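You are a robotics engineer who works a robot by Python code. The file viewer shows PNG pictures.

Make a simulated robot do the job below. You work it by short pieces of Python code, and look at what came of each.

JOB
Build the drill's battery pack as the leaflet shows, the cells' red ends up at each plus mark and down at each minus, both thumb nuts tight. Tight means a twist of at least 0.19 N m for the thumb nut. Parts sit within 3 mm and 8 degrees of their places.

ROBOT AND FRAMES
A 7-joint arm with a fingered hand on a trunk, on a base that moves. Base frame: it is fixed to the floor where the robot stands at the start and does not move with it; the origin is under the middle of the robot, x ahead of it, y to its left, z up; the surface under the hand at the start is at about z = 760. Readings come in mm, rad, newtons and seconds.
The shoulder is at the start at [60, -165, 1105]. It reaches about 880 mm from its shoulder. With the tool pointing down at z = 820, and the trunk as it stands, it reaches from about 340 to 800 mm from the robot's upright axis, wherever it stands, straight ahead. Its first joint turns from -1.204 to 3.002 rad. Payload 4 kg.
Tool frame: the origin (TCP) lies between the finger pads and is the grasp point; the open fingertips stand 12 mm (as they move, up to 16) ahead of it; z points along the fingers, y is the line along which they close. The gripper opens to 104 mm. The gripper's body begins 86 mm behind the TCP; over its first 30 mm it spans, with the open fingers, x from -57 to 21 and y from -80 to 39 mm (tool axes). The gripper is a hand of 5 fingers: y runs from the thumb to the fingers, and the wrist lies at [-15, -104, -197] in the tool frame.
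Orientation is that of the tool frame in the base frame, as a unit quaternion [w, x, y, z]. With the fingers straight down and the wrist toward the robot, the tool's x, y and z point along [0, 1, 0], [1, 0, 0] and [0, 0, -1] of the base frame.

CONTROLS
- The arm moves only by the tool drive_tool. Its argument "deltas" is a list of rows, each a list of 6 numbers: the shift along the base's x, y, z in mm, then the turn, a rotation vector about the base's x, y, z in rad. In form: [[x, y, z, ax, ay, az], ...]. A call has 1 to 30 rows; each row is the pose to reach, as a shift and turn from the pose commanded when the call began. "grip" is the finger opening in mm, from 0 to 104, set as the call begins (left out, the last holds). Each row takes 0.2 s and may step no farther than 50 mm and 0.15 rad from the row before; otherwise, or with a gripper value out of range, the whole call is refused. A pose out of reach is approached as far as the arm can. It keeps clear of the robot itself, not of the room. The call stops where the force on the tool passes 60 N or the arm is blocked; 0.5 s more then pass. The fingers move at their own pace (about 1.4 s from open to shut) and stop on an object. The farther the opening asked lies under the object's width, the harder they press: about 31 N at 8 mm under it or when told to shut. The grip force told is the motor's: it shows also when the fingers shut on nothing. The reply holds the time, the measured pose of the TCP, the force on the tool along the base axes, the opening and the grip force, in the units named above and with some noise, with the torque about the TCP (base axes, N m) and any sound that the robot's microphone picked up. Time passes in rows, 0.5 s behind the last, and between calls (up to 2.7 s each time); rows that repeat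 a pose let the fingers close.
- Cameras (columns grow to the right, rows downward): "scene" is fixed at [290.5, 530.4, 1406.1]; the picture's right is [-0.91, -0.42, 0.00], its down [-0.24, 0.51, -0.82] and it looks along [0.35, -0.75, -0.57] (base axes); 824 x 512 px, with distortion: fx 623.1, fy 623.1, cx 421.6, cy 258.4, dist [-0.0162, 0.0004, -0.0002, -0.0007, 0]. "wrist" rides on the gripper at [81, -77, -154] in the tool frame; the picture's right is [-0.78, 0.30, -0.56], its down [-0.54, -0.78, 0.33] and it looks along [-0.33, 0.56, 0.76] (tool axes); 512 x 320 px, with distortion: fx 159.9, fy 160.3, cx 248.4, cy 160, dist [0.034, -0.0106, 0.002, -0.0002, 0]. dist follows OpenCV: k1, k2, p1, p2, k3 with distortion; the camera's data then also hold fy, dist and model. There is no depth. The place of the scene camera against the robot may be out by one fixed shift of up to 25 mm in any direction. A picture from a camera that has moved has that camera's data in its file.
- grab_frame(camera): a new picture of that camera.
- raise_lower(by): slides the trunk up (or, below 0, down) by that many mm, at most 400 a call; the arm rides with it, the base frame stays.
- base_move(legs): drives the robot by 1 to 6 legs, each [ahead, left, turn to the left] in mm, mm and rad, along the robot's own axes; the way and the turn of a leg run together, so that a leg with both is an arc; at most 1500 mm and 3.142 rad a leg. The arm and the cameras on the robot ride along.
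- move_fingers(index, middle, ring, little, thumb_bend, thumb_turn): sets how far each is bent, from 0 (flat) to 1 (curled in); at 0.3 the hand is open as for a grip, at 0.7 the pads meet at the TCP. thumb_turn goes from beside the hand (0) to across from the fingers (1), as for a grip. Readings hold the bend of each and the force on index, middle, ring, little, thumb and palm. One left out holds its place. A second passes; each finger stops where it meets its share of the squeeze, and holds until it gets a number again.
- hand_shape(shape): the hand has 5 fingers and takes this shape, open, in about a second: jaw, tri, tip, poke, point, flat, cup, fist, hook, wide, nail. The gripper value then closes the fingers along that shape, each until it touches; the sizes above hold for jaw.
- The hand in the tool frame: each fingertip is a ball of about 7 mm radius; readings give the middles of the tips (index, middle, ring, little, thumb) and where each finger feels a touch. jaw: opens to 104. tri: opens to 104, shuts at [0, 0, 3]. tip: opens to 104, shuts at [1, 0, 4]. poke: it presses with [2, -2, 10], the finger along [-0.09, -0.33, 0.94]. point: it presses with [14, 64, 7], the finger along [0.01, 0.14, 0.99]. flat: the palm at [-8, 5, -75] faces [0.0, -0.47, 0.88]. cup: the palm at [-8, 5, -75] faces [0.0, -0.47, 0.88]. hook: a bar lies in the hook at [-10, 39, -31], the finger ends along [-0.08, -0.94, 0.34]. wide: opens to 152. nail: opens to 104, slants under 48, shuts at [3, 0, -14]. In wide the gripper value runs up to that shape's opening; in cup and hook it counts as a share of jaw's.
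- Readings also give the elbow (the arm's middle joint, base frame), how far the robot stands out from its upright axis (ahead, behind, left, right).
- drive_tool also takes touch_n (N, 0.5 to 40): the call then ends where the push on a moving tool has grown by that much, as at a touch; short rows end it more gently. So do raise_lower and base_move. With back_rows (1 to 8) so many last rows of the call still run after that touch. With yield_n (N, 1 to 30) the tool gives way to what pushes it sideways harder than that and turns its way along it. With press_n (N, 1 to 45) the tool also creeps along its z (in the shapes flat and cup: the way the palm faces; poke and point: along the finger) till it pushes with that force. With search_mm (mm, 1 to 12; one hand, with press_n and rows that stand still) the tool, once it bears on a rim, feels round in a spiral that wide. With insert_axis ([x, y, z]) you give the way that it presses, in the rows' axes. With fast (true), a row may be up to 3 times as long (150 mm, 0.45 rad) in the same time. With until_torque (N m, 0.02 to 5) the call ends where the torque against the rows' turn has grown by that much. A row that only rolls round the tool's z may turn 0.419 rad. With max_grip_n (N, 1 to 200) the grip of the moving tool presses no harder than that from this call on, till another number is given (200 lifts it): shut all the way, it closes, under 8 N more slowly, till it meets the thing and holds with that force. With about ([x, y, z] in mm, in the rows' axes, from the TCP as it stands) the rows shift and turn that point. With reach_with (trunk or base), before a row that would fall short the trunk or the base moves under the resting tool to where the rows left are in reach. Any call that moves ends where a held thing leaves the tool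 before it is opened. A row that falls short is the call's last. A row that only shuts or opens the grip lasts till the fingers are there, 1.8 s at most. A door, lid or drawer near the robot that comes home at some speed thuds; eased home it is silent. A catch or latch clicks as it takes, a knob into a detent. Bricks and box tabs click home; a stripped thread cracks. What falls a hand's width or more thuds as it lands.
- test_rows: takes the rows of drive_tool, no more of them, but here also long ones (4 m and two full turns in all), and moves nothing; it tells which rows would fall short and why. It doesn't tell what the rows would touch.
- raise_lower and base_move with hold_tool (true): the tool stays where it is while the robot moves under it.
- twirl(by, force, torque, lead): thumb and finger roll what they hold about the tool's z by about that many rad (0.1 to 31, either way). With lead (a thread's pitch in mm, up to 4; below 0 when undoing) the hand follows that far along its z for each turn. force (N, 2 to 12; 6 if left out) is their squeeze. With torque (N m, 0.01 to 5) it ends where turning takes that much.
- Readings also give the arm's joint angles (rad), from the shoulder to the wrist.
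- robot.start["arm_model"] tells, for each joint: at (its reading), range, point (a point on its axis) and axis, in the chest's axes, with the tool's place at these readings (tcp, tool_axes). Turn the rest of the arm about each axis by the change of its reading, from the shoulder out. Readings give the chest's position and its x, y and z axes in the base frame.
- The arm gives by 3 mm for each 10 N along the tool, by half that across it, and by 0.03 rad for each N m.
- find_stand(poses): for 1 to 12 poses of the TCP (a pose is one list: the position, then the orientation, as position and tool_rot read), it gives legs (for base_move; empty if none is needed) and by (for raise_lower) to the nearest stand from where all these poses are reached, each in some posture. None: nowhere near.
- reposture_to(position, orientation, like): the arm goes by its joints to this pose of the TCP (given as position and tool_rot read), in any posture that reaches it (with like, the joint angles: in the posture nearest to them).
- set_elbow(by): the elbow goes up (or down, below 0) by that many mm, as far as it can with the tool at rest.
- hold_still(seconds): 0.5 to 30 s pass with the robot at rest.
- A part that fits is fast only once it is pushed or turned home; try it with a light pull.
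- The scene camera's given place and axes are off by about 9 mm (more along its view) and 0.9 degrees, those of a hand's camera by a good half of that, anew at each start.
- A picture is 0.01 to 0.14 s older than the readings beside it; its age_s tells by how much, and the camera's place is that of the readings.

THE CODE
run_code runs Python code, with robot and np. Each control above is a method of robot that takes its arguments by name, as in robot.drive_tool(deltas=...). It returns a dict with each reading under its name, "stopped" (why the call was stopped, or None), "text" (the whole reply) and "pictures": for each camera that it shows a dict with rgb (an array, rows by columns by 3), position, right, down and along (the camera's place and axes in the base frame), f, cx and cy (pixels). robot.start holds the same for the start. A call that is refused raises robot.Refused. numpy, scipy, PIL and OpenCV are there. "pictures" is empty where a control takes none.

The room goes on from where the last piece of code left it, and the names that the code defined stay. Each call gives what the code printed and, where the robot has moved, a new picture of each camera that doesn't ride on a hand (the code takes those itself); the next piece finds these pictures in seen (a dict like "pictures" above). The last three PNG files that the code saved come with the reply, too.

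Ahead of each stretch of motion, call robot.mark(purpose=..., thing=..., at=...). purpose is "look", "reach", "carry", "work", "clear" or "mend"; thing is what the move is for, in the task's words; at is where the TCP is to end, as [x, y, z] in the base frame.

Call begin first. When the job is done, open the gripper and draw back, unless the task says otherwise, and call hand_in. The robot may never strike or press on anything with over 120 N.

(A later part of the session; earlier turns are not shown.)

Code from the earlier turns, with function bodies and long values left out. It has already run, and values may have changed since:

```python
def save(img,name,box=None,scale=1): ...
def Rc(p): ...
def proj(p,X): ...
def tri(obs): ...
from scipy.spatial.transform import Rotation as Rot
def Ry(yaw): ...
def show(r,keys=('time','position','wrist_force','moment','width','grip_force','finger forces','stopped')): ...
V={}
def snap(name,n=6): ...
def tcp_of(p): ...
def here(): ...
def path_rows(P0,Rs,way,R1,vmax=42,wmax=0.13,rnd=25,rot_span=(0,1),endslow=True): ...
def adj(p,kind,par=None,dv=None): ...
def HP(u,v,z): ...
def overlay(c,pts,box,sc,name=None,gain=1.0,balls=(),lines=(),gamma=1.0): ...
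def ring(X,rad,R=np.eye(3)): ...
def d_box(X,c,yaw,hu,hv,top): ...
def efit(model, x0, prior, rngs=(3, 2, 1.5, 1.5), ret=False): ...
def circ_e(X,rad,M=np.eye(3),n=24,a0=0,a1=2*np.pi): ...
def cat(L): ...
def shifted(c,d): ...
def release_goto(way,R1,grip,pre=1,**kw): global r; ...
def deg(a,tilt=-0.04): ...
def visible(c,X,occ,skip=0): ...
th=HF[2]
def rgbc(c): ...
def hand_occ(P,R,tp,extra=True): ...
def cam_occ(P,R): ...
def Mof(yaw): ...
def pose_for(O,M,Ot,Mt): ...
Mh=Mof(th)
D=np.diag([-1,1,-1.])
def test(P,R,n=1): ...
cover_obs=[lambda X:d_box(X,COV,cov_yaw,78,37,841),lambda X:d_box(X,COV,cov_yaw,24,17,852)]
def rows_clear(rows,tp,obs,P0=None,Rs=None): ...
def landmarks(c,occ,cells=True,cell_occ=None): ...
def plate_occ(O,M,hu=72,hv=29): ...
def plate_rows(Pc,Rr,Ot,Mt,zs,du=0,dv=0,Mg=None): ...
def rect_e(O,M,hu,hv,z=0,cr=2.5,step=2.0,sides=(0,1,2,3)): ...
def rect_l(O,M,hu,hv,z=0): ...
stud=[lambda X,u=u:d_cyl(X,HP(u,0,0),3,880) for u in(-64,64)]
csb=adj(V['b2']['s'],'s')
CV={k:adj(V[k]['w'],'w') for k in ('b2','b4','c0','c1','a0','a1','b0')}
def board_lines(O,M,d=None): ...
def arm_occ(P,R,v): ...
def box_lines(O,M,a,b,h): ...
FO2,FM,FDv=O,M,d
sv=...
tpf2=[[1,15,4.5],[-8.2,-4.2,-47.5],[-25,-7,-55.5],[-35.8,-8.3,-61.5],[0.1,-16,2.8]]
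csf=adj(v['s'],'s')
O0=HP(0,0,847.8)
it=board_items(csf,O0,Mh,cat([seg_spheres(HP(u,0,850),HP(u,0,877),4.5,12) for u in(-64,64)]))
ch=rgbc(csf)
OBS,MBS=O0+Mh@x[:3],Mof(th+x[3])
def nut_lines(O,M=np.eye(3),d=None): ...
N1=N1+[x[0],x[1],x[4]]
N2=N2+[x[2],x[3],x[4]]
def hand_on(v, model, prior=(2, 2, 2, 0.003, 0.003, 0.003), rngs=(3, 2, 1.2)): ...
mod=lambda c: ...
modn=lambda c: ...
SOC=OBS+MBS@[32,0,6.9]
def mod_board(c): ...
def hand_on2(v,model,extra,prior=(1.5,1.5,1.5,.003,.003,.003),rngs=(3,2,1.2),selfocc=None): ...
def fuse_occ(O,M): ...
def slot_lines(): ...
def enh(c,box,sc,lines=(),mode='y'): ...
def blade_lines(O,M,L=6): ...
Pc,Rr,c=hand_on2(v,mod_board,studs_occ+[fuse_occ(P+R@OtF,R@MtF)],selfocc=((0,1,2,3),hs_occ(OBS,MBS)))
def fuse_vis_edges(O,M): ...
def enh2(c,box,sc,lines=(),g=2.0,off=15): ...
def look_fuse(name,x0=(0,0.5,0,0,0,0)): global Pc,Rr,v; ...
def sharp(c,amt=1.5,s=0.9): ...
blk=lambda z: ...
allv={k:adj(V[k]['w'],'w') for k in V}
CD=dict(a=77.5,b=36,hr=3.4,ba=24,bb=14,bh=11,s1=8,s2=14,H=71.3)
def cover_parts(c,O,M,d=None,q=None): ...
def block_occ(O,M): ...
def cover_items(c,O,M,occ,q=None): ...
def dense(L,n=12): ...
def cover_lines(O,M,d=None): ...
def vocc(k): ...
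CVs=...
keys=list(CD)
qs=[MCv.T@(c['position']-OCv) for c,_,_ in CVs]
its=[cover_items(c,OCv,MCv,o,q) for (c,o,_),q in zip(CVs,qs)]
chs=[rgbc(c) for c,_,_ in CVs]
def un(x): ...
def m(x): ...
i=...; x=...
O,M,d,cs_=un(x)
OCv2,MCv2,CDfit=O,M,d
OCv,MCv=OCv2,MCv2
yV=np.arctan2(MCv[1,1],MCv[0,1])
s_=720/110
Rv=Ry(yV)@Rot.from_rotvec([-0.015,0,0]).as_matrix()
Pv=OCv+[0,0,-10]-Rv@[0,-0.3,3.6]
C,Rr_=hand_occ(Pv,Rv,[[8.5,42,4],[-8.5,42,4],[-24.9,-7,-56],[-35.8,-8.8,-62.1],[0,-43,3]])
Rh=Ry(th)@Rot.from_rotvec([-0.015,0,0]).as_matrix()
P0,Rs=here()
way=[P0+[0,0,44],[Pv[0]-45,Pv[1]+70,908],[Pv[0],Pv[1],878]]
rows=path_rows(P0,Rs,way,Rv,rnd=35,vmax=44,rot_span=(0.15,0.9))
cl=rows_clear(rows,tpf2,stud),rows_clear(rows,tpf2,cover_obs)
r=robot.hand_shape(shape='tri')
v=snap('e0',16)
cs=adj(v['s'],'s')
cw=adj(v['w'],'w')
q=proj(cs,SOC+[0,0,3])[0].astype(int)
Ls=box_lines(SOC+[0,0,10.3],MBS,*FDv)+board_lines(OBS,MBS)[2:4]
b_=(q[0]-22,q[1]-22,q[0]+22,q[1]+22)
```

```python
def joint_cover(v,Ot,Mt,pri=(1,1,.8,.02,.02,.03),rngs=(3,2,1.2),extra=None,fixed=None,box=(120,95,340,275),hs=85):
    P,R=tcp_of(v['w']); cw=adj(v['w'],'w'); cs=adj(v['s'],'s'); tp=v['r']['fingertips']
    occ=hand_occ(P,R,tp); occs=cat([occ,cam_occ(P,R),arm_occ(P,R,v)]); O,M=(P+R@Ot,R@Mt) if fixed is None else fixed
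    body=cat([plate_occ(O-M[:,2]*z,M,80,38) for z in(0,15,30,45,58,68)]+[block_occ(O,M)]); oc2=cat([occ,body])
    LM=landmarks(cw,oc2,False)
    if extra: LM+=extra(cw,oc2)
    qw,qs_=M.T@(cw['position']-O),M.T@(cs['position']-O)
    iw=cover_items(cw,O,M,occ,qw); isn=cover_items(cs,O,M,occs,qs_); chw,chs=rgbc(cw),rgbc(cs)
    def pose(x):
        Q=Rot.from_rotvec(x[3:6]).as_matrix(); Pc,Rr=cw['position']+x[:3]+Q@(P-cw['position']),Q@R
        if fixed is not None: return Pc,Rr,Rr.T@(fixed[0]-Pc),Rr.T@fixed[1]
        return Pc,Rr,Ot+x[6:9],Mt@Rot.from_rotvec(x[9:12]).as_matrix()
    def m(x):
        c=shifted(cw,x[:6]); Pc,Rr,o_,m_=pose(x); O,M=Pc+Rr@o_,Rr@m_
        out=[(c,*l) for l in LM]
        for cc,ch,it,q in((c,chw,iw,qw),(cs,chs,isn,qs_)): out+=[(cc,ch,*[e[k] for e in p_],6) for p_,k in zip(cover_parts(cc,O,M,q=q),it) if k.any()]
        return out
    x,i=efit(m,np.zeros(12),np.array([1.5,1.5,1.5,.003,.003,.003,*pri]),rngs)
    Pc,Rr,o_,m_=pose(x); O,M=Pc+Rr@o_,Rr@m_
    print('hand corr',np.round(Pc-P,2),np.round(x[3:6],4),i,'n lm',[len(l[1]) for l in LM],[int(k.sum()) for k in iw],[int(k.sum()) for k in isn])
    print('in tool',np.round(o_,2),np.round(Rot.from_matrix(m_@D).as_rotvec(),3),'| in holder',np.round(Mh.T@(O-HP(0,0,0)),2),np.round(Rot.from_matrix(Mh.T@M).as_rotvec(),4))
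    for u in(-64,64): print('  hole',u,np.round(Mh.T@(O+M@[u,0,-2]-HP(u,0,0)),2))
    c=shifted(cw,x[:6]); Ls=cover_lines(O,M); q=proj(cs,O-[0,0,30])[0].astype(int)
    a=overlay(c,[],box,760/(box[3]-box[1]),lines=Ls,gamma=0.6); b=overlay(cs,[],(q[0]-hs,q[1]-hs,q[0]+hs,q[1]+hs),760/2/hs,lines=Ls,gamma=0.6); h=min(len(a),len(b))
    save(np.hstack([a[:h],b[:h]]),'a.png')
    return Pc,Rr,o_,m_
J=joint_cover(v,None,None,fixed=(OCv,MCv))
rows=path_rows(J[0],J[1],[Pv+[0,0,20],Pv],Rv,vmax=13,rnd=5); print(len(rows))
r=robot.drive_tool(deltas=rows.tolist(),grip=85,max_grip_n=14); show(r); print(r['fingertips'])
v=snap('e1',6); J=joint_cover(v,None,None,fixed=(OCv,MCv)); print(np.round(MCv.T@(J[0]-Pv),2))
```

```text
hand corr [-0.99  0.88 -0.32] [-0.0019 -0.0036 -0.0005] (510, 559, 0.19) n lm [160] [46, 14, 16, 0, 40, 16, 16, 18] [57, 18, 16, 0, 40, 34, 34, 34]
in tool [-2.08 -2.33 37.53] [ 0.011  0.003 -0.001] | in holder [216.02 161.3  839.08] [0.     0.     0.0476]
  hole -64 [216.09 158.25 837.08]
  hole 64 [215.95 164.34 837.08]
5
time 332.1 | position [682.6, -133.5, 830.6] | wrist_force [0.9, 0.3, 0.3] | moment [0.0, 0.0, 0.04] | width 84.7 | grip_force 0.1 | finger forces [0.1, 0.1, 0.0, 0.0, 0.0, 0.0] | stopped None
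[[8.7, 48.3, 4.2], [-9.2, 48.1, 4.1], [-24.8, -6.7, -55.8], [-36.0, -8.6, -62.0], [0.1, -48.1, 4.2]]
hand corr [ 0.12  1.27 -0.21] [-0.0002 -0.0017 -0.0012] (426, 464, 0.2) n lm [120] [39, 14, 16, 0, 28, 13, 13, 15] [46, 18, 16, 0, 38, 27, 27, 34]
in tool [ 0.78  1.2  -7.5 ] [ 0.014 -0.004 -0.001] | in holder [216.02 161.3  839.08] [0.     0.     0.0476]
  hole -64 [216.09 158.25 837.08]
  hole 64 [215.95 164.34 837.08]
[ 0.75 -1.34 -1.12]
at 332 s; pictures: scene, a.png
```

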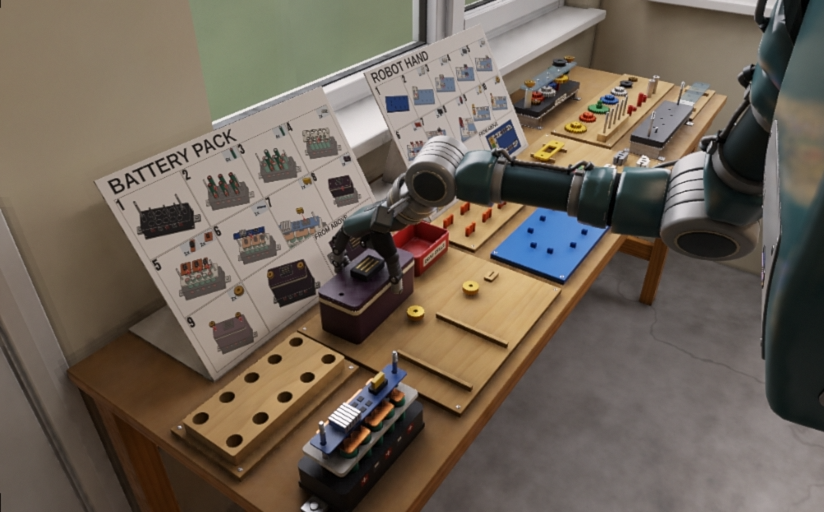

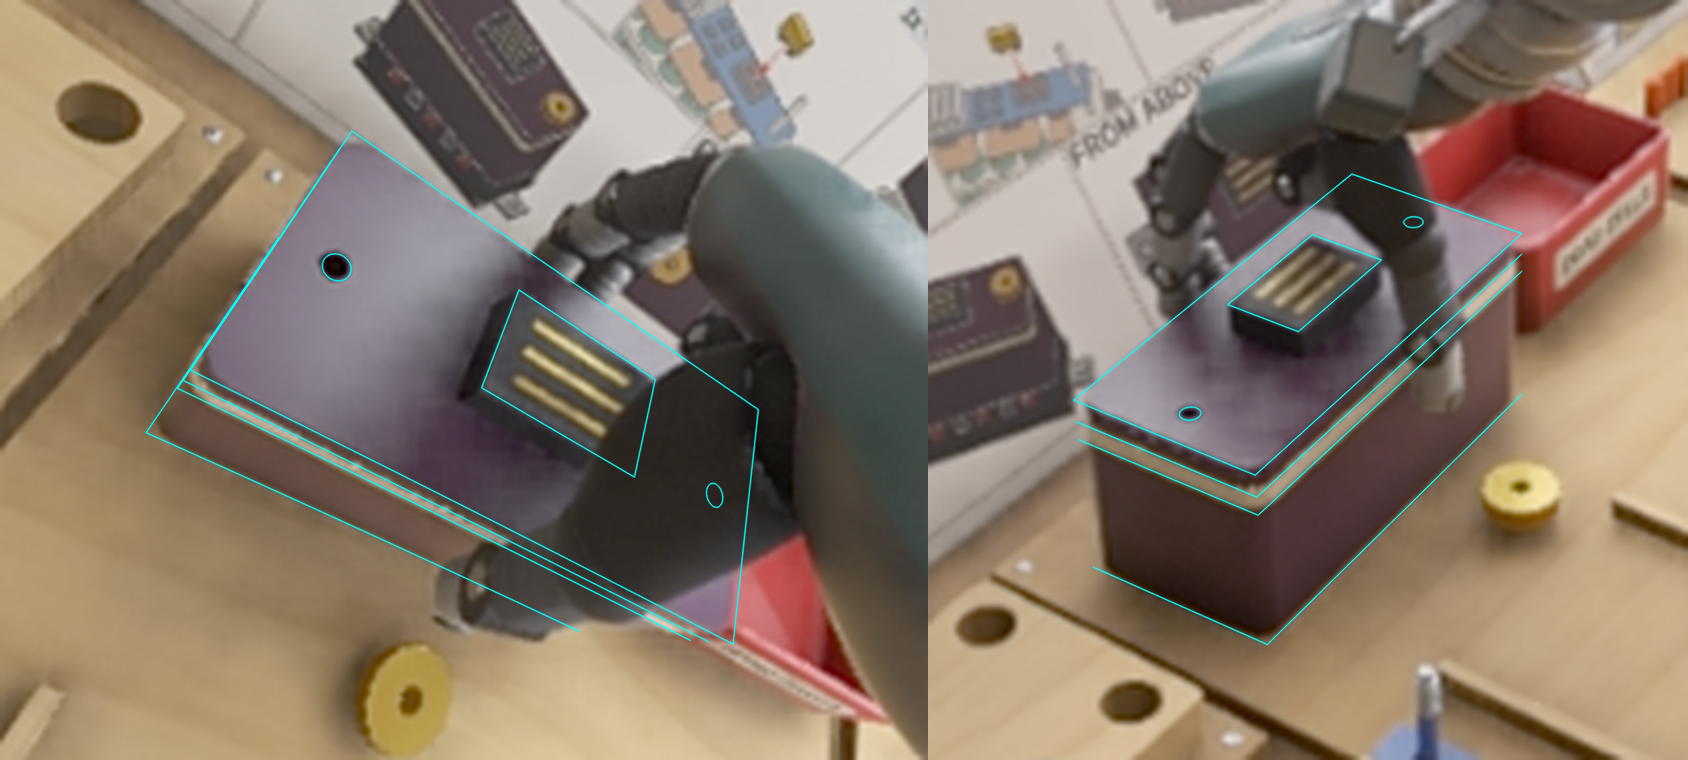

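```python
d=MCv@[-0.6,1.0,0]
r=robot.drive_tool(deltas=[list(d)+[0,0,0]]*5,grip=62,max_grip_n=14); show(r); print(r['fingertips'])
robot.mark(purpose='carry',thing='cover',at=list(np.round(HP(0,0,862),1)))
if min(np.array(r['finger forces'])[[0,1,4]])>2.5:
    r=robot.drive_tool(deltas=[[0,0,z,0,0,0] for z in (3,9,18,28)]); show(r); print(r['fingertips'])
v=snap('e2',8); J=joint_cover(v,np.array([0.2,0,-7.5]),J[3]); J=joint_cover(v,J[2],J[3])
```

```text
time 333.6 | position [684.8, -132.9, 832.5] | wrist_force [-0.2, -0.7, 0.0] | moment [0.02, -0.01, 0.0] | width 68.9 | grip_force 14.3 | finger forces [6.2, 6.2, 0.0, 0.0, 12.5, 0.0] | stopped None
   >> mean force: [0.09, 0.18, 0.13] / touch: [[8.8, 35.2, 4.5], [-8.6, 34.4, 3.9], -, -, [-0.9, -37.1, 2.6]]
[[8.1, 39.7, 3.3], [-9.2, 40.4, 4.2], [-25.5, -6.8, -61.8], [-36.4, -7.2, -68.9], [0.4, -42.7, 3.3]]
time 334.8 | position [684.6, -131.9, 860.2] | wrist_force [0.1, 0.1, -2.6] | moment [-0.01, 0.05, 0.01] | width 68.9 | grip_force 13.7 | finger forces [6.1, 6.1, 0.0, 0.0, 12.3, 0.0] | stopped None
   >> touch: [[8.3, 35.2, 4.1], [-9.1, 36.0, 3.3], -, -, [0.2, -36.5, 3.7]]
[[8.1, 39.7, 3.3], [-9.2, 40.4, 4.2], [-24.8, -4.9, -65.0], [-37.3, -5.4, -71.2], [0.4, -42.7, 3.3]]
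hand corr [-0.1   1.47  0.17] [-0.0007 -0.0014  0.0022] (452, 487, 0.17) n lm [147] [39, 14, 16, 0, 27, 12, 11, 15] [47, 19, 16, 0, 36, 27, 27, 34]
in tool [ 0.19 -0.16 -7.53] [ 0.013 -0.009  0.003] | in holder [215.4  160.37 867.89] [ 0.0026 -0.0053  0.045 ]
  hole -64 [215.48 157.5  865.55]
  hole 64 [215.35 163.25 866.24]
hand corr [-0.09  1.44  0.16] [-0.0006 -0.0013  0.0023] (452, 487, 0.17) n lm [147] [39, 14, 16, 0, 27, 12, 11, 15] [47, 19, 16, 0, 36, 27, 27, 34]
in tool [ 0.2  -0.17 -7.53] [ 0.013 -0.01   0.004] | in holder [215.41 160.38 867.88] [ 0.0026 -0.0053  0.0449]
  hole -64 [215.49 157.51 865.53]
  hole 64 [215.36 163.26 866.22]
at 335 s; pictures: scene, a.png
```

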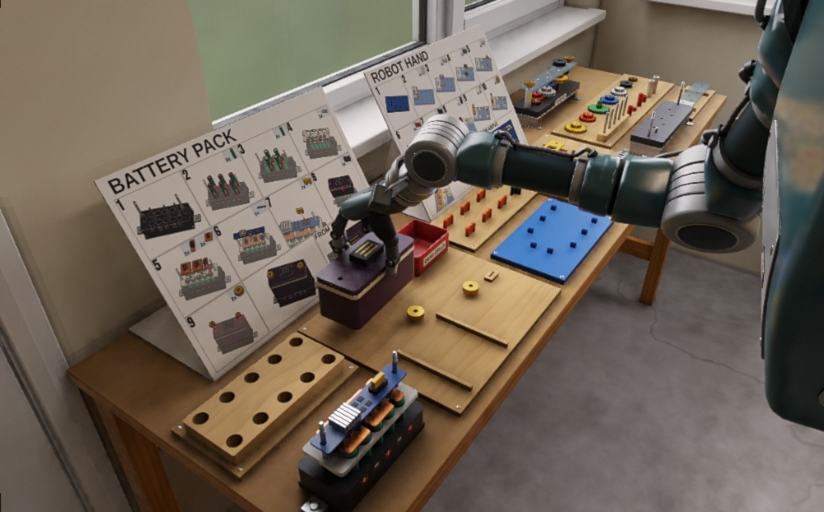

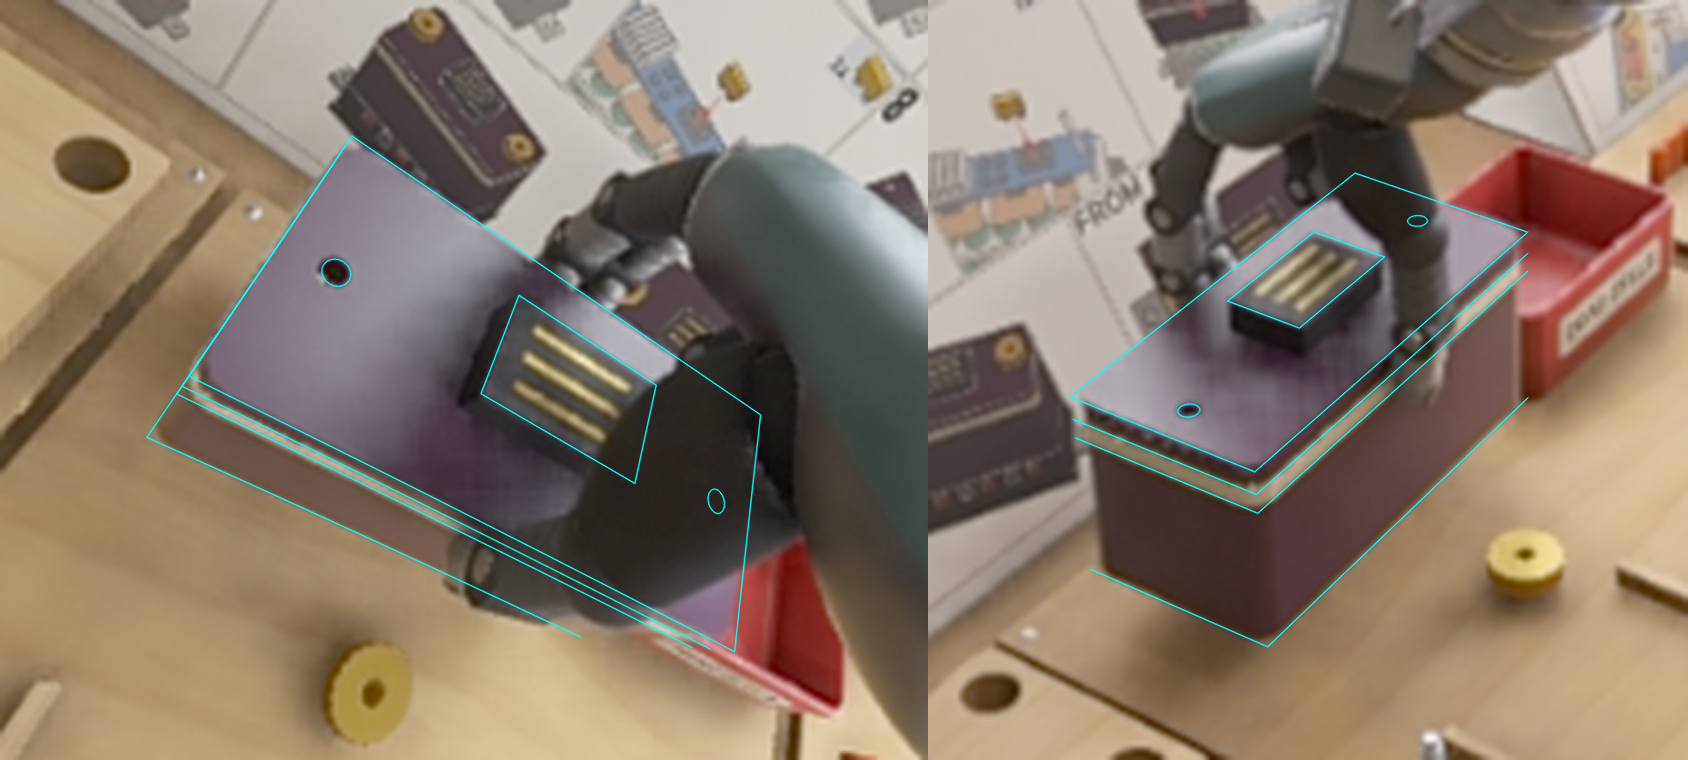

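```python
Pc,Rr,Ot,Mt=J
Pg,Rg=pose_for(HP(0,0,926),Mh,Ot,Mt)
way=[Pc+Mh@[-25,-35,98],[Pg[0],Pg[1],Pc[2]+98],Pg]
rows=path_rows(Pc,Rr,way,Rg,vmax=27,rnd=22)
print(len(rows),[np.round(Mh.T@(Pc+d[:3]+Rot.from_rotvec(d[3:]).as_matrix()@Rr@Ot-HP(0,0,70.6))).tolist() for d in rows])
r=robot.drive_tool(deltas=rows.tolist()); show(r); print(r['fingertips'])
v=snap('e3',10); J=joint_cover(v,Ot,Mt,hs=105); J=joint_cover(v,J[2],J[3],hs=105)
```

```text
18 [[213.0, 157.0, 806.0], [210.0, 153.0, 819.0], [206.0, 147.0, 834.0], [201.0, 141.0, 852.0], [196.0, 134.0, 872.0], [187.0, 124.0, 890.0], [168.0, 110.0, 895.0], [146.0, 96.0, 895.0], [124.0, 82.0, 895.0], [103.0, 68.0, 895.0], [81.0, 53.0, 895.0], [60.0, 40.0, 895.0], [41.0, 27.0, 895.0], [23.0, 15.0, 895.0], [7.0, 5.0, 893.0], [0.0, 0.0, 879.0], [-0.0, -0.0, 865.0], [0.0, 0.0, 855.0]]
time 338.8 | position [561.9, 107.4, 918.8] | wrist_force [-0.8, 0.2, -2.1] | moment [0.0, 0.02, 0.02] | width 68.9 | grip_force 13.7 | finger forces [6.2, 6.1, 0.0, 0.0, 12.3, 0.0] | stopped None
   >> touch: [[7.0, 34.7, 3.9], [-7.9, 34.5, 4.6], -, -, [-0.3, -37.0, 3.6]]
[[8.1, 39.7, 3.3], [-7.9, 40.3, 4.7], [-24.8, -4.9, -65.0], [-37.3, -5.4, -71.2], [0.4, -42.7, 3.3]]
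hand corr [-0.68  1.22 -0.17] [-0.0017 -0.0015 -0.0003] (393, 408, 0.16) n lm [92] [39, 14, 16, 0, 27, 12, 11, 15] [39, 18, 16, 0, 21, 27, 27, 34]
in tool [ 0.61 -0.39 -7.36] [ 0.016 -0.009  0.002] | in holder [ -0.65  -0.65 924.88] [-0.0022 -0.0025  0.0074]
  hole -64 [ -0.64  -1.13 922.72]
  hole 64 [ -0.65  -0.18 923.03]
hand corr [-0.72  1.22 -0.13] [-0.0016 -0.0015 -0.0003] (392, 407, 0.17) n lm [91] [39, 14, 16, 0, 27, 12, 11, 15] [39, 18, 16, 0, 21, 27, 27, 34]
in tool [ 0.63 -0.38 -7.34] [ 0.016 -0.009  0.002] | in holder [ -0.66  -0.67 924.91] [-0.0026 -0.0024  0.0074]
  hole -64 [ -0.66  -1.15 922.75]
  hole 64 [ -0.66  -0.21 923.06]
at 339 s; pictures: scene, a.png
```

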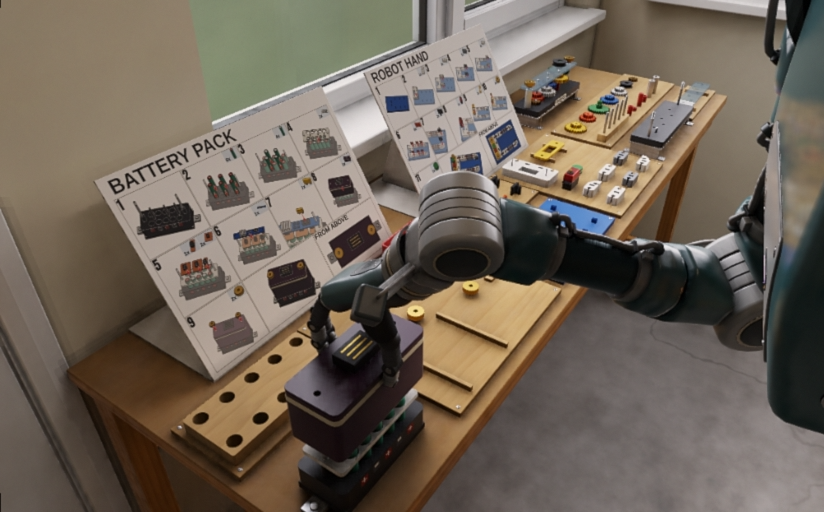

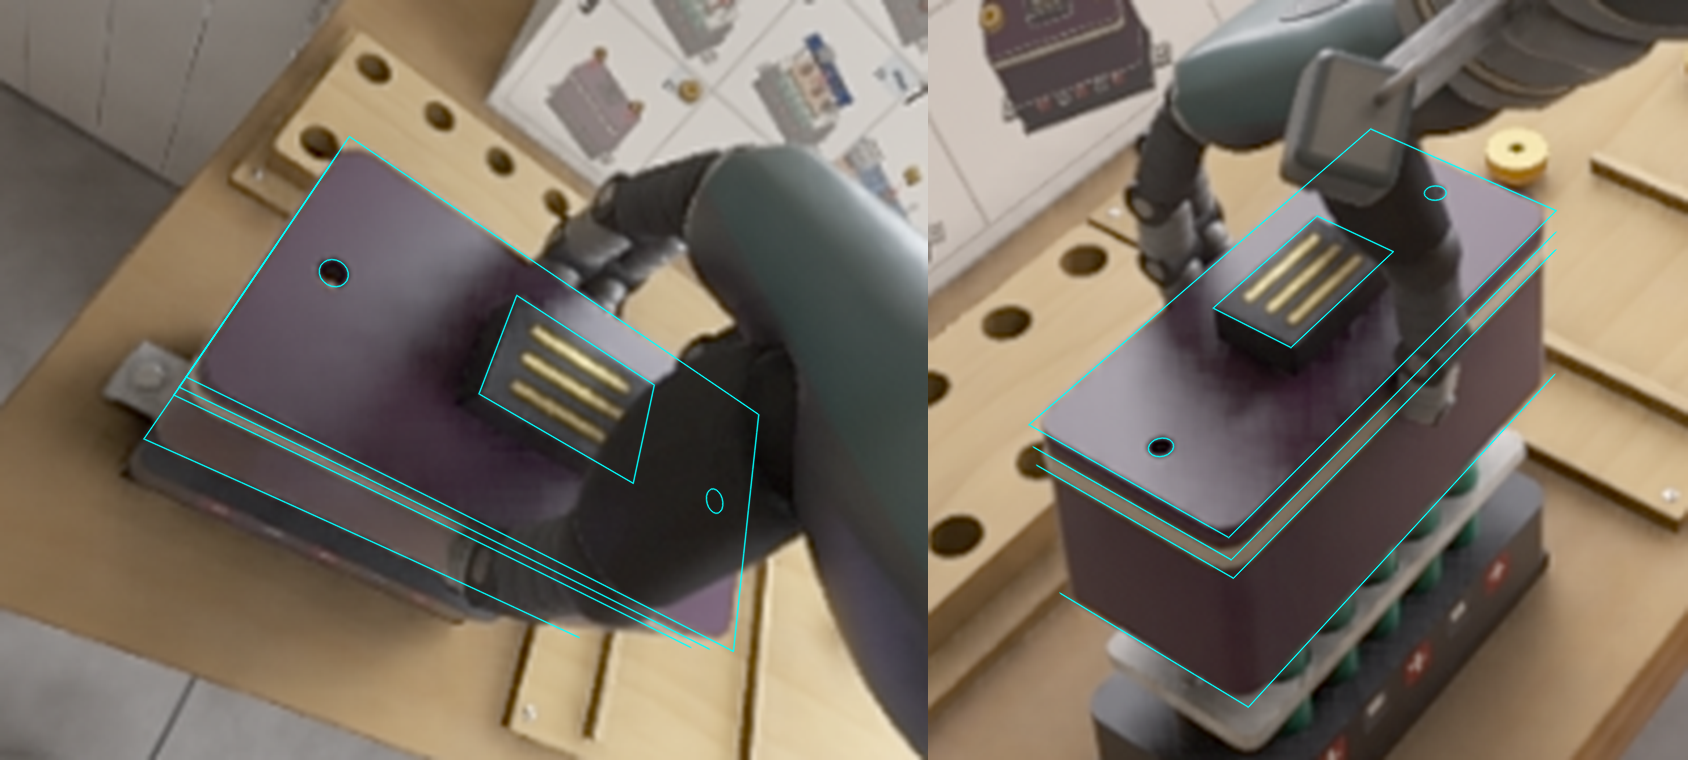

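```python
Pc,Rr,Ot,Mt=J
rows=plate_rows(Pc,Rr,Ot,Mt,[922,917,912,907,902,897,892,888.5,886.5])
r=robot.drive_tool(deltas=rows,touch_n=2.5); show(r)
v=snap('e4',12); J=joint_cover(v,Ot,Mt,pri=(.4,.4,.3,.01,.01,.01),hs=105)
```

```text
time 340.9 | position [562.2, 104.3, 881.3] | wrist_force [-0.4, 0.2, -2.5] | moment [0.04, -0.04, -0.01] | width 69.0 | grip_force 14.3 | finger forces [6.1, 6.2, 0.1, 0.1, 12.3, 0.0] | stopped None
   >> touch: [[9.3, 35.0, 4.1], [-8.5, 35.9, 4.2], -, -, [0.7, -37.8, 3.2]]
hand corr [-0.08  0.94 -0.07] [-0.0051 -0.004  -0.0032] (432, 441, 0.17) n lm [132] [39, 14, 16, 0, 27, 12, 11, 15] [37, 18, 16, 0, 16, 27, 27, 34]
in tool [ 0.24 -0.2  -7.14] [ 0.02  -0.003 -0.008] | in holder [  1.36   0.05 888.53] [-0.0061  0.0037  0.0045]
  hole -64 [  1.35  -0.25 886.76]
  hole 64 [  1.35   0.33 886.29]
at 341 s; pictures: scene, a.png
```

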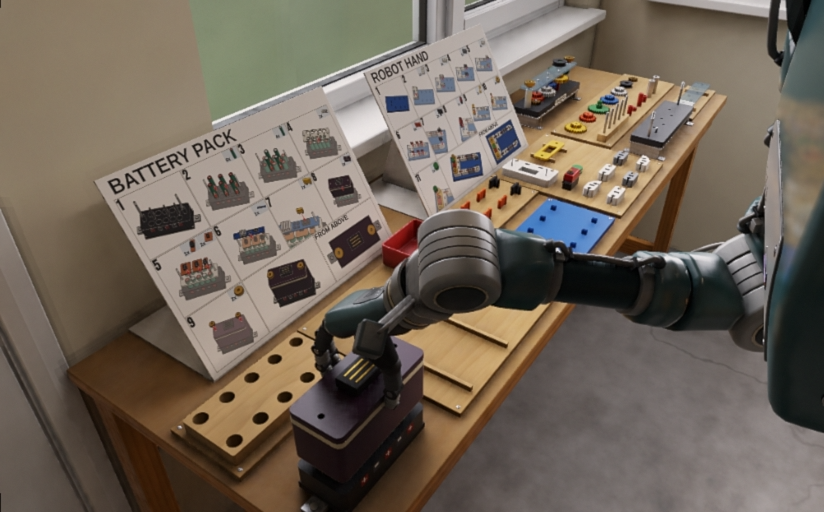

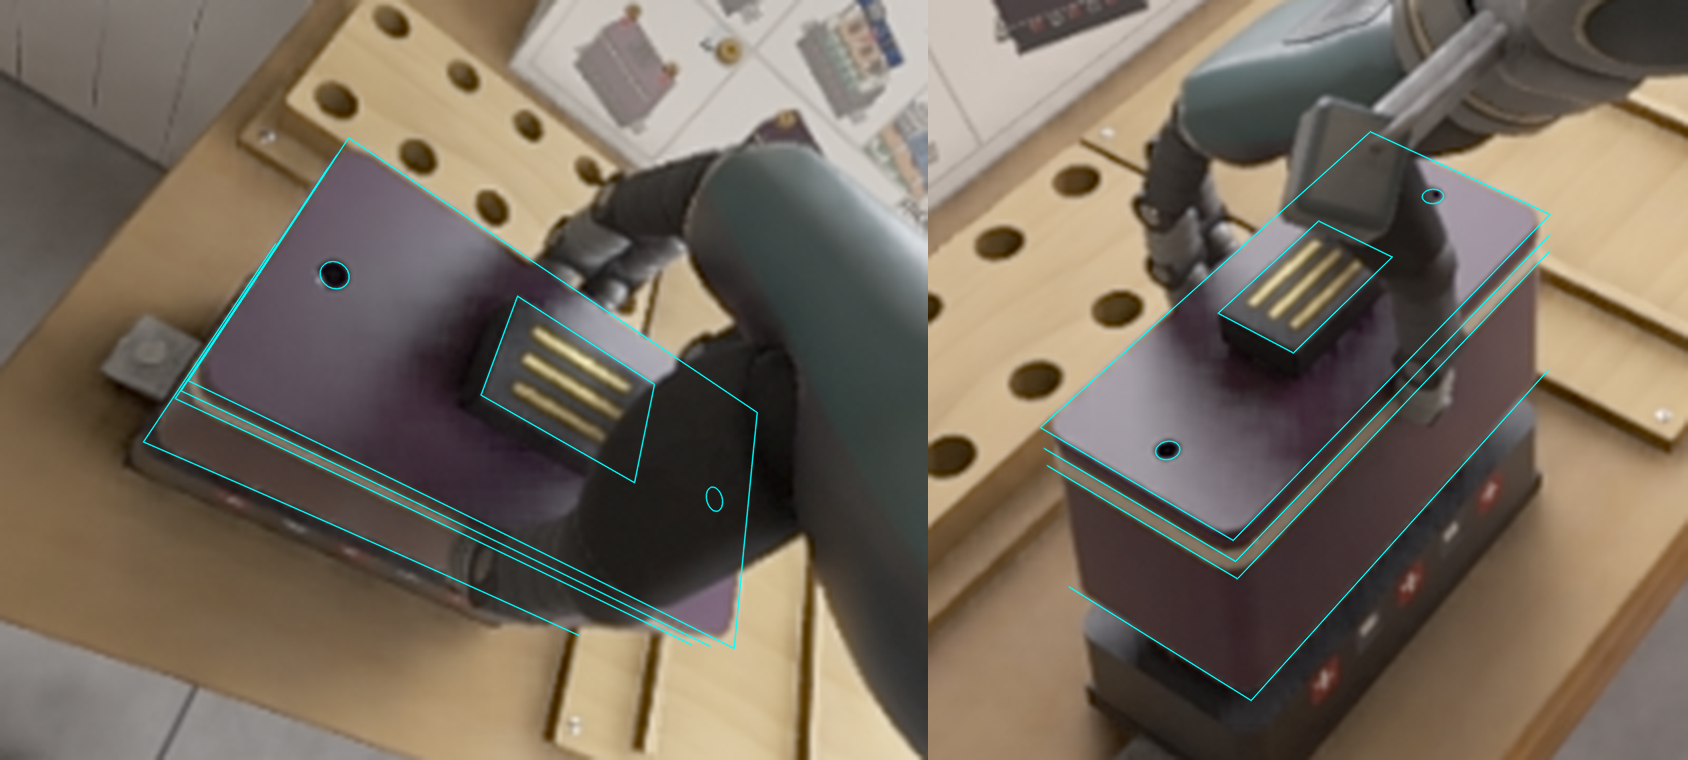

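```python
Pc,Rr,Ot,Mt=J
rows=plate_rows(Pc,Rr,Ot,Mt,[887,885,883.5,882,880.5,879,877,874.5,872,870.5,869,867.5,866],du=0.1,Mg=Mh@Rot.from_rotvec([-0.003,0.002,0]).as_matrix()); print(np.round(rows[0],3))
r=robot.drive_tool(deltas=rows,touch_n=4.0); show(r)
v=snap('e5',12); J=joint_cover(v,Ot,Mt,pri=(.5,.5,.4,.01,.01,.01),hs=105)
```

```text
[ 0.173  1.231 -1.524 -0.002 -0.003 -0.004]
time 343.9 | position [562.8, 106.2, 863.0] | wrist_force [-0.7, 0.0, -2.6] | moment [0.0, 0.02, 0.08] | width 69.4 | grip_force 13.7 | finger forces [6.0, 6.2, 0.0, 0.1, 12.8, 0.1] | stopped stopped in row 12: the force on the tool changed by as much as was asked; the commanded pose now lies on the row's line, as far along as the tool got
   >> touch: [[9.3, 35.2, 3.3], [-8.8, 34.4, 3.9], -, -, [0.1, -36.8, 2.6]] / stopped in row 12: the force on the tool changed by as much as was asked; the commanded pose now lies on the row's line, as far along as the tool got
hand corr [-1.17  2.04  0.08] [-0.005  -0.0037 -0.0019] (426, 443, 0.17) n lm [140] [39, 14, 16, 0, 27, 12, 11, 15] [35, 19, 16, 0, 11, 27, 27, 34]
in tool [ 0.29 -0.44 -7.08] [ 0.019  0.007 -0.012] | in holder [ -0.36   0.15 870.42] [0.0002 0.0077 0.0023]
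  hole -64 [ -0.38  -0.   868.92]
  hole 64 [ -0.38   0.29 867.93]
at 344 s; pictures: scene, a.png
```

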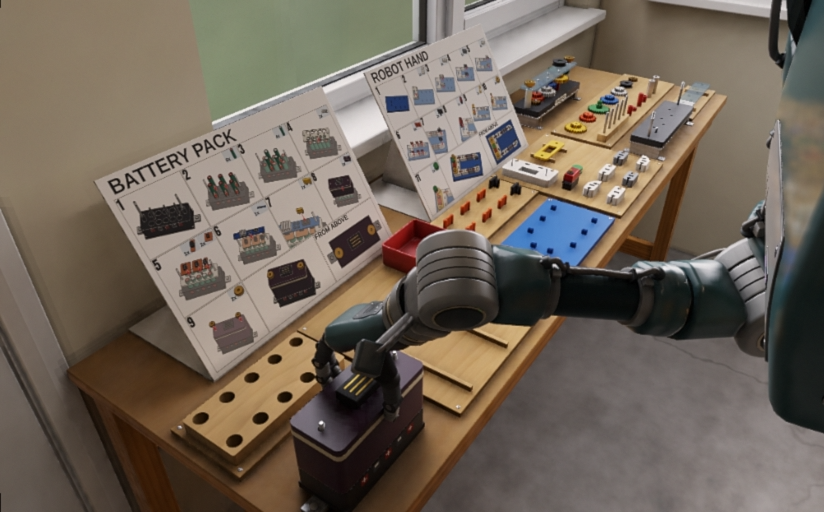

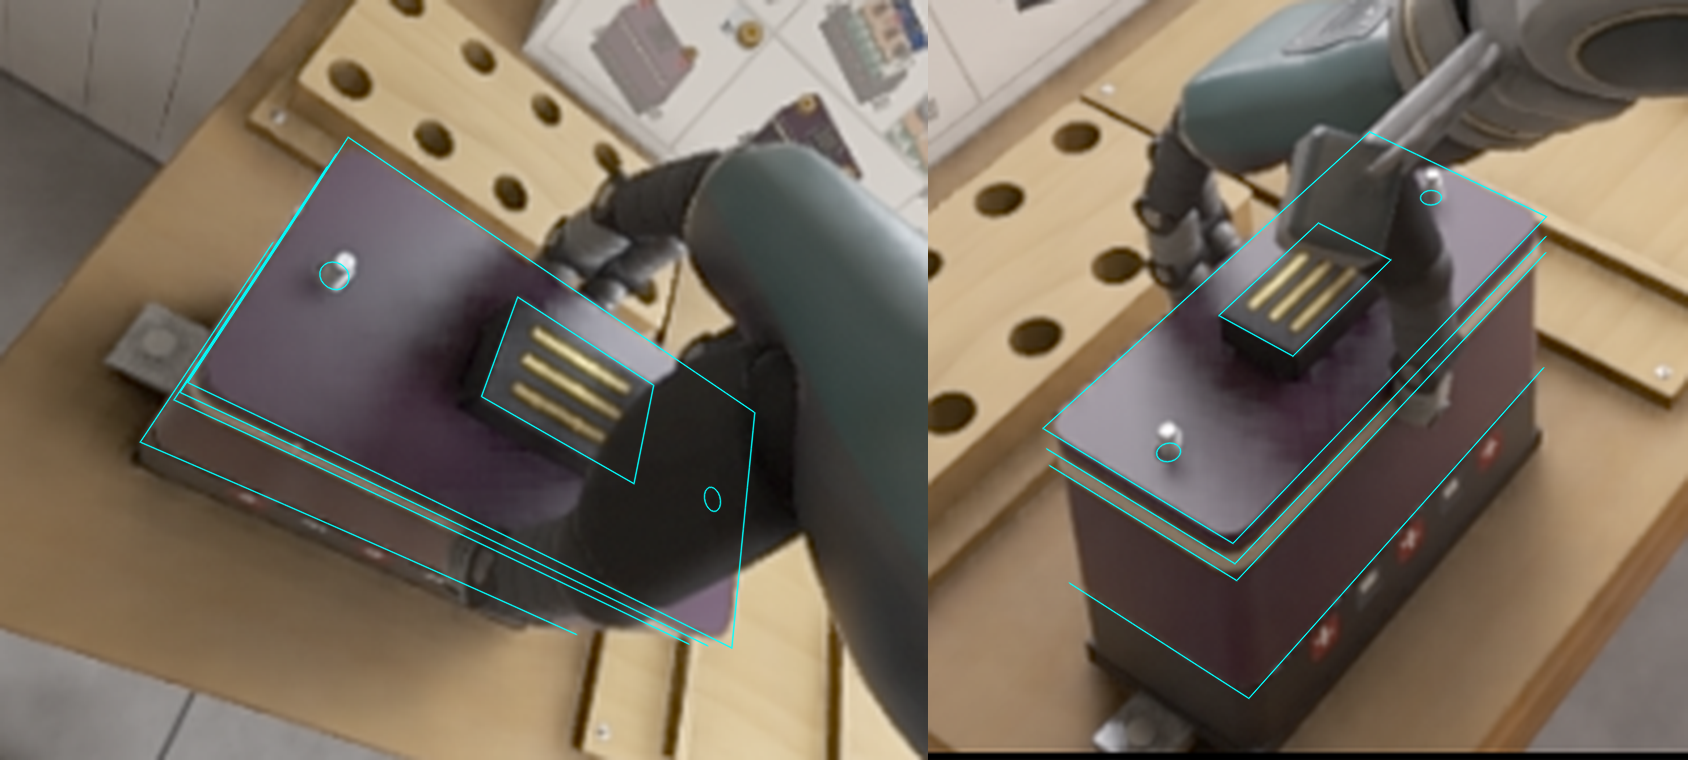

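```python
Rn=deg(5,-0.025); PINN=np.array([0.5,-0.4,3.6])
Pn=N1+[0,0,-3.0]-Rn@PINN; print(Pn)
P0,Rs=here()
way=[P0+[0,0,36],[P0[0]+0.45*(Pn[0]-P0[0]),P0[1]+0.5*(Pn[1]-P0[1]),900],[Pn[0],Pn[1]+20,860],[Pn[0],Pn[1],820]]
rows=path_rows(P0,Rs,way,Rn,rnd=30,vmax=44,rot_span=(0.3,0.9))
pack=[lambda X:d_box(X,HP(0,0,0),th,78,36,870),lambda X:d_box(X,HP(0,0,0),th,24,14,883)]+stud
tp_w=[[8.7,48.3,4.2],[-9.2,48.1,4.1],[-24.8,-6.7,-55.8],[-36,-8.6,-62],[0.1,-48.1,4.2]]
cl=rows_clear(rows,tp_w,pack); print(cl); assert min(cl)>3
robot.mark(purpose='reach',thing='thumb nut',at=list(np.round(Pn,1)))
rows=[[0,0,-1.3,0,0,0]]*2+rows.tolist()
r=robot.drive_tool(deltas=rows,grip=86); show(r)
r=robot.hand_shape(shape='tip'); show(r)
v=snap('n0',10); cs=adj(v['s'],'s')
O0=HP(0,0,869.6); it=cover_items(cs,O0,Mh,None); it[2][:]=False; it[3][:]=False; it[7][:]=False; ch=rgbc(cs)
def m(x): return [(cs,ch,*[e[k] for e in p_],6) for p_,k in zip(cover_parts(cs,O0+Mh@x[:3],Mh@Rot.from_rotvec(x[3:]).as_matrix()),it) if k.any()]
x,i=efit(m,np.zeros(6),np.array([.3,.3,1.5,.01,.01,.005]),(2,1.2)); print('cover',np.round(x,3),i)
OCS,MCS=O0+Mh@x[:3],Mh@Rot.from_rotvec(x[3:]).as_matrix()
q=proj(cs,O0-[0,0,40])[0].astype(int)
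overlay(cs,[],(q[0]-85,q[1]-95,q[0]+85,q[1]+80),5,'b.png',lines=cover_lines(OCS,MCS)+[ring(HP(u,0,879.5),2.5) for u in(-64,64)],gamma=0.55)
Pc,Rr,c=hand_on(v,modn); print(Pc-Pn)
overlay(c,[],(170,130,330,270),6,'a.png',lines=nut_lines(N1)+nut_lines(N2),gamma=0.8);
```

```text
[ 611.20056546 -140.94547397  782.14256289]
[1.8, 5.7, 16.5, 16.7, 20.5, 48.6, 81.2, 99.0, 99.0, 99.0]
Traceback (most recent call last):
  File "code164", line 9, in <module>
    cl=rows_clear(rows,tp_w,pack); print(cl); assert min(cl)>3
                                                     ^^^^^^^^^
AssertionError
at 344 s; pictures: none, as the robot has not moved
```

```python
robot.mark(purpose='reach',thing='thumb nut',at=list(np.round(Pn,1)))
rows=[[0,0,-1.3,0,0,0]]*2+rows.tolist()
r=robot.drive_tool(deltas=rows,grip=86); show(r)
r=robot.hand_shape(shape='tip'); show(r)
v=snap('n0',10); cs=adj(v['s'],'s')
O0=HP(0,0,869.6); it=cover_items(cs,O0,Mh,None); it[2][:]=False; it[3][:]=False; it[7][:]=False; ch=rgbc(cs)
def m(x): return [(cs,ch,*[e[k] for e in p_],6) for p_,k in zip(cover_parts(cs,O0+Mh@x[:3],Mh@Rot.from_rotvec(x[3:]).as_matrix()),it) if k.any()]
x,i=efit(m,np.zeros(6),np.array([.3,.3,1.5,.01,.01,.005]),(2,1.2)); print('cover',np.round(x,3),i)
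OCS,MCS=O0+Mh@x[:3],Mh@Rot.from_rotvec(x[3:]).as_matrix()
q=proj(cs,O0-[0,0,40])[0].astype(int)
overlay(cs,[],(q[0]-85,q[1]-95,q[0]+85,q[1]+80),5,'b.png',lines=cover_lines(OCS,MCS)+[ring(HP(u,0,879.5),2.5) for u in(-64,64)],gamma=0.55)
Pc,Rr,c=hand_on(v,modn); print(Pc-Pn)
overlay(c,[],(170,130,330,270),6,'a.png',lines=nut_lines(N1)+nut_lines(N2),gamma=0.8);
```

```text
time 346.8 | position [610.5, -142.6, 821.2] | wrist_force [-1.0, 0.3, 0.9] | moment [-0.03, -0.02, -0.01] | width 89.1 | grip_force 0.0 | finger forces [0.0, 0.1, 0.1, 0.0, 0.1, 0.0] | stopped None
time 347.7 | position [610.6, -142.3, 820.7] | wrist_force [-0.4, -0.9, 0.2] | moment [-0.01, 0.03, -0.01] | width 104.0 | grip_force 0.1 | finger forces [0.0, 0.0, 0.1, 0.0, 0.1, 0.0] | stopped None
cover [-0.257  0.126  0.874  0.001  0.006  0.001] (196, 196, 0.09)
corr [-0.51  0.68 -0.28] [ 0.0009 -0.0007 -0.0007] (118, 119, 0.09) [36, 16, 14, 29, 16, 8]
[ 0.2088497   1.645447   37.46447748]
at 348 s; pictures: scene, b.png, a.png
```

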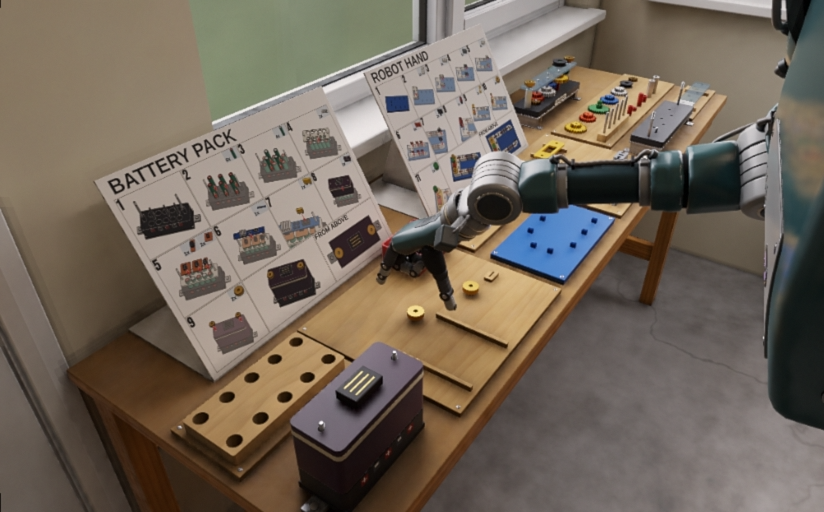

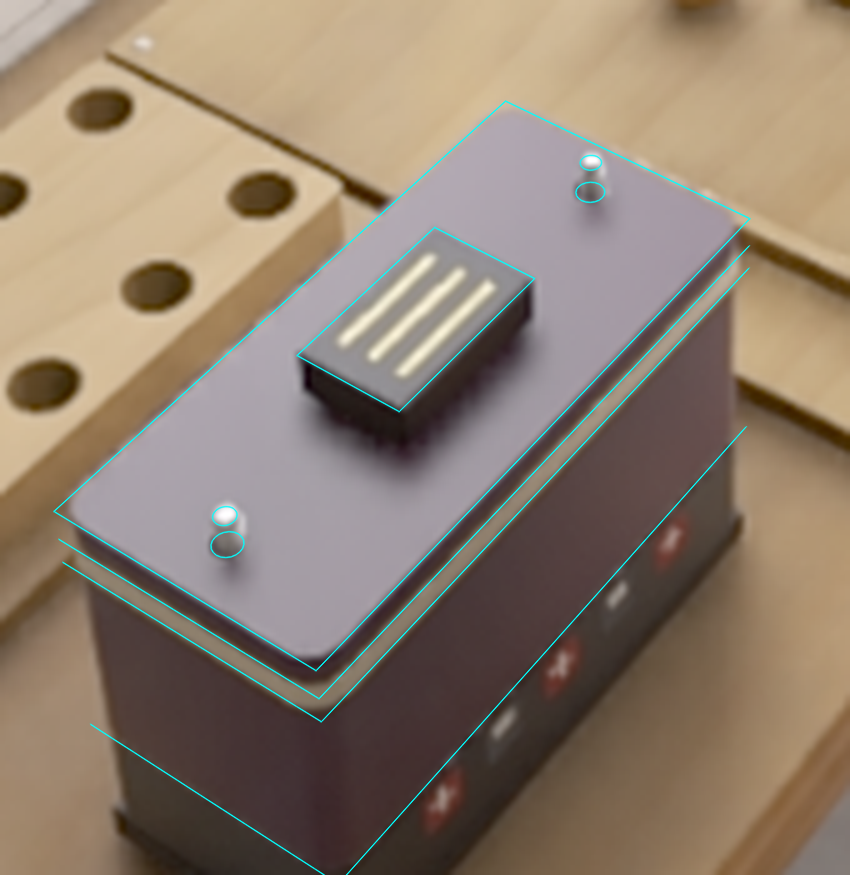

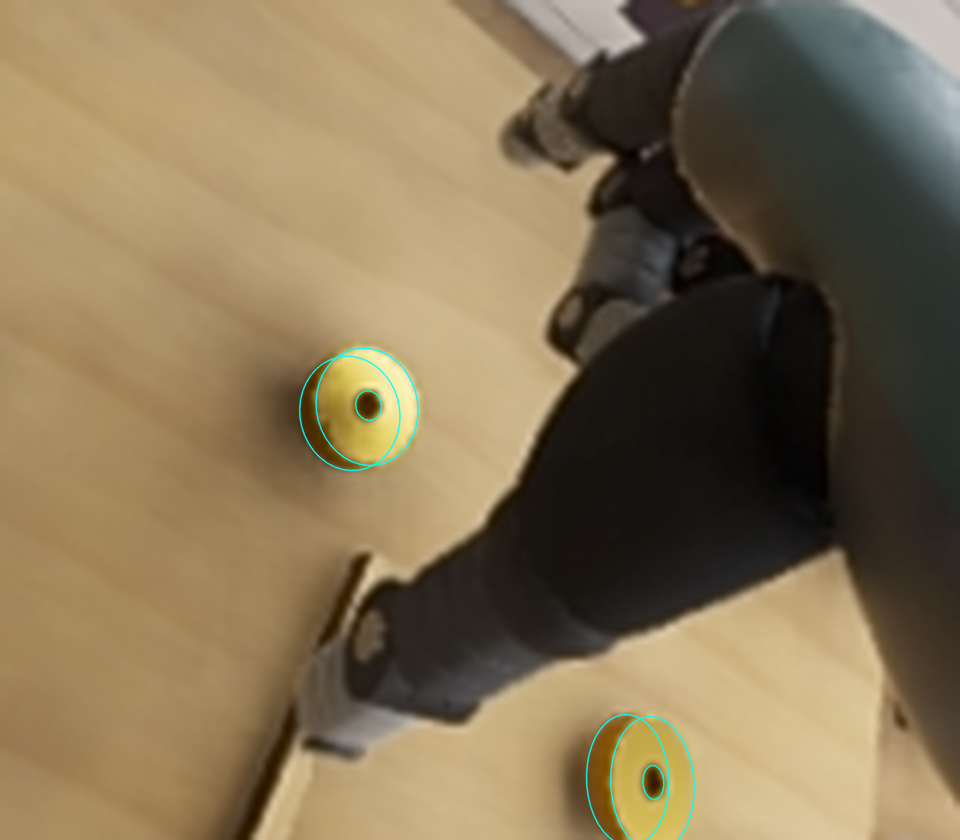

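```python
rows=path_rows(Pc,Rr,[Pn+[0,0,4]],Rn,vmax=8)
r=robot.drive_tool(deltas=rows.tolist(),grip=36,max_grip_n=8); show(r); print(len(rows),r['fingertips'])
v=snap('n1',8); Pc,Rr,c=hand_on(v,modn,prior=(1.5,1.5,1.5,.003,.003,.003)); print(np.round(Pc-Pn,2),'nut in tool',np.round(Rr.T@(N1-Pc),2))
overlay(c,[],(195,150,295,240),8,'a.png',lines=nut_lines(N1),gamma=0.8,balls=[(Pc+Rr@t,7) for t in np.array(r['fingertips'])[[0,4]]]);
```

```text
time 349.4 | position [610.2, -144.0, 785.6] | wrist_force [0.1, -0.2, 0.4] | moment [-0.02, 0.01, 0.0] | width 36.2 | grip_force 0.1 | finger forces [0.1, 0.0, 0.1, 0.0, 0.0, 0.0] | stopped None
6 [[0.3, 24.0, 4.4], [-8.8, -4.0, -47.1], [-25.4, -6.9, -55.3], [-35.9, -8.7, -61.5], [0.8, -25.5, 2.6]]
corr [ 0.02  0.96 -0.66] [ 0.0007 -0.0003 -0.0016] (132, 132, 0.2) [36, 16, 14, 36, 16, 14]
[-0.89 -0.25  2.78] nut in tool [0.82 0.47 3.4 ]
at 349 s; pictures: scene, a.png
```

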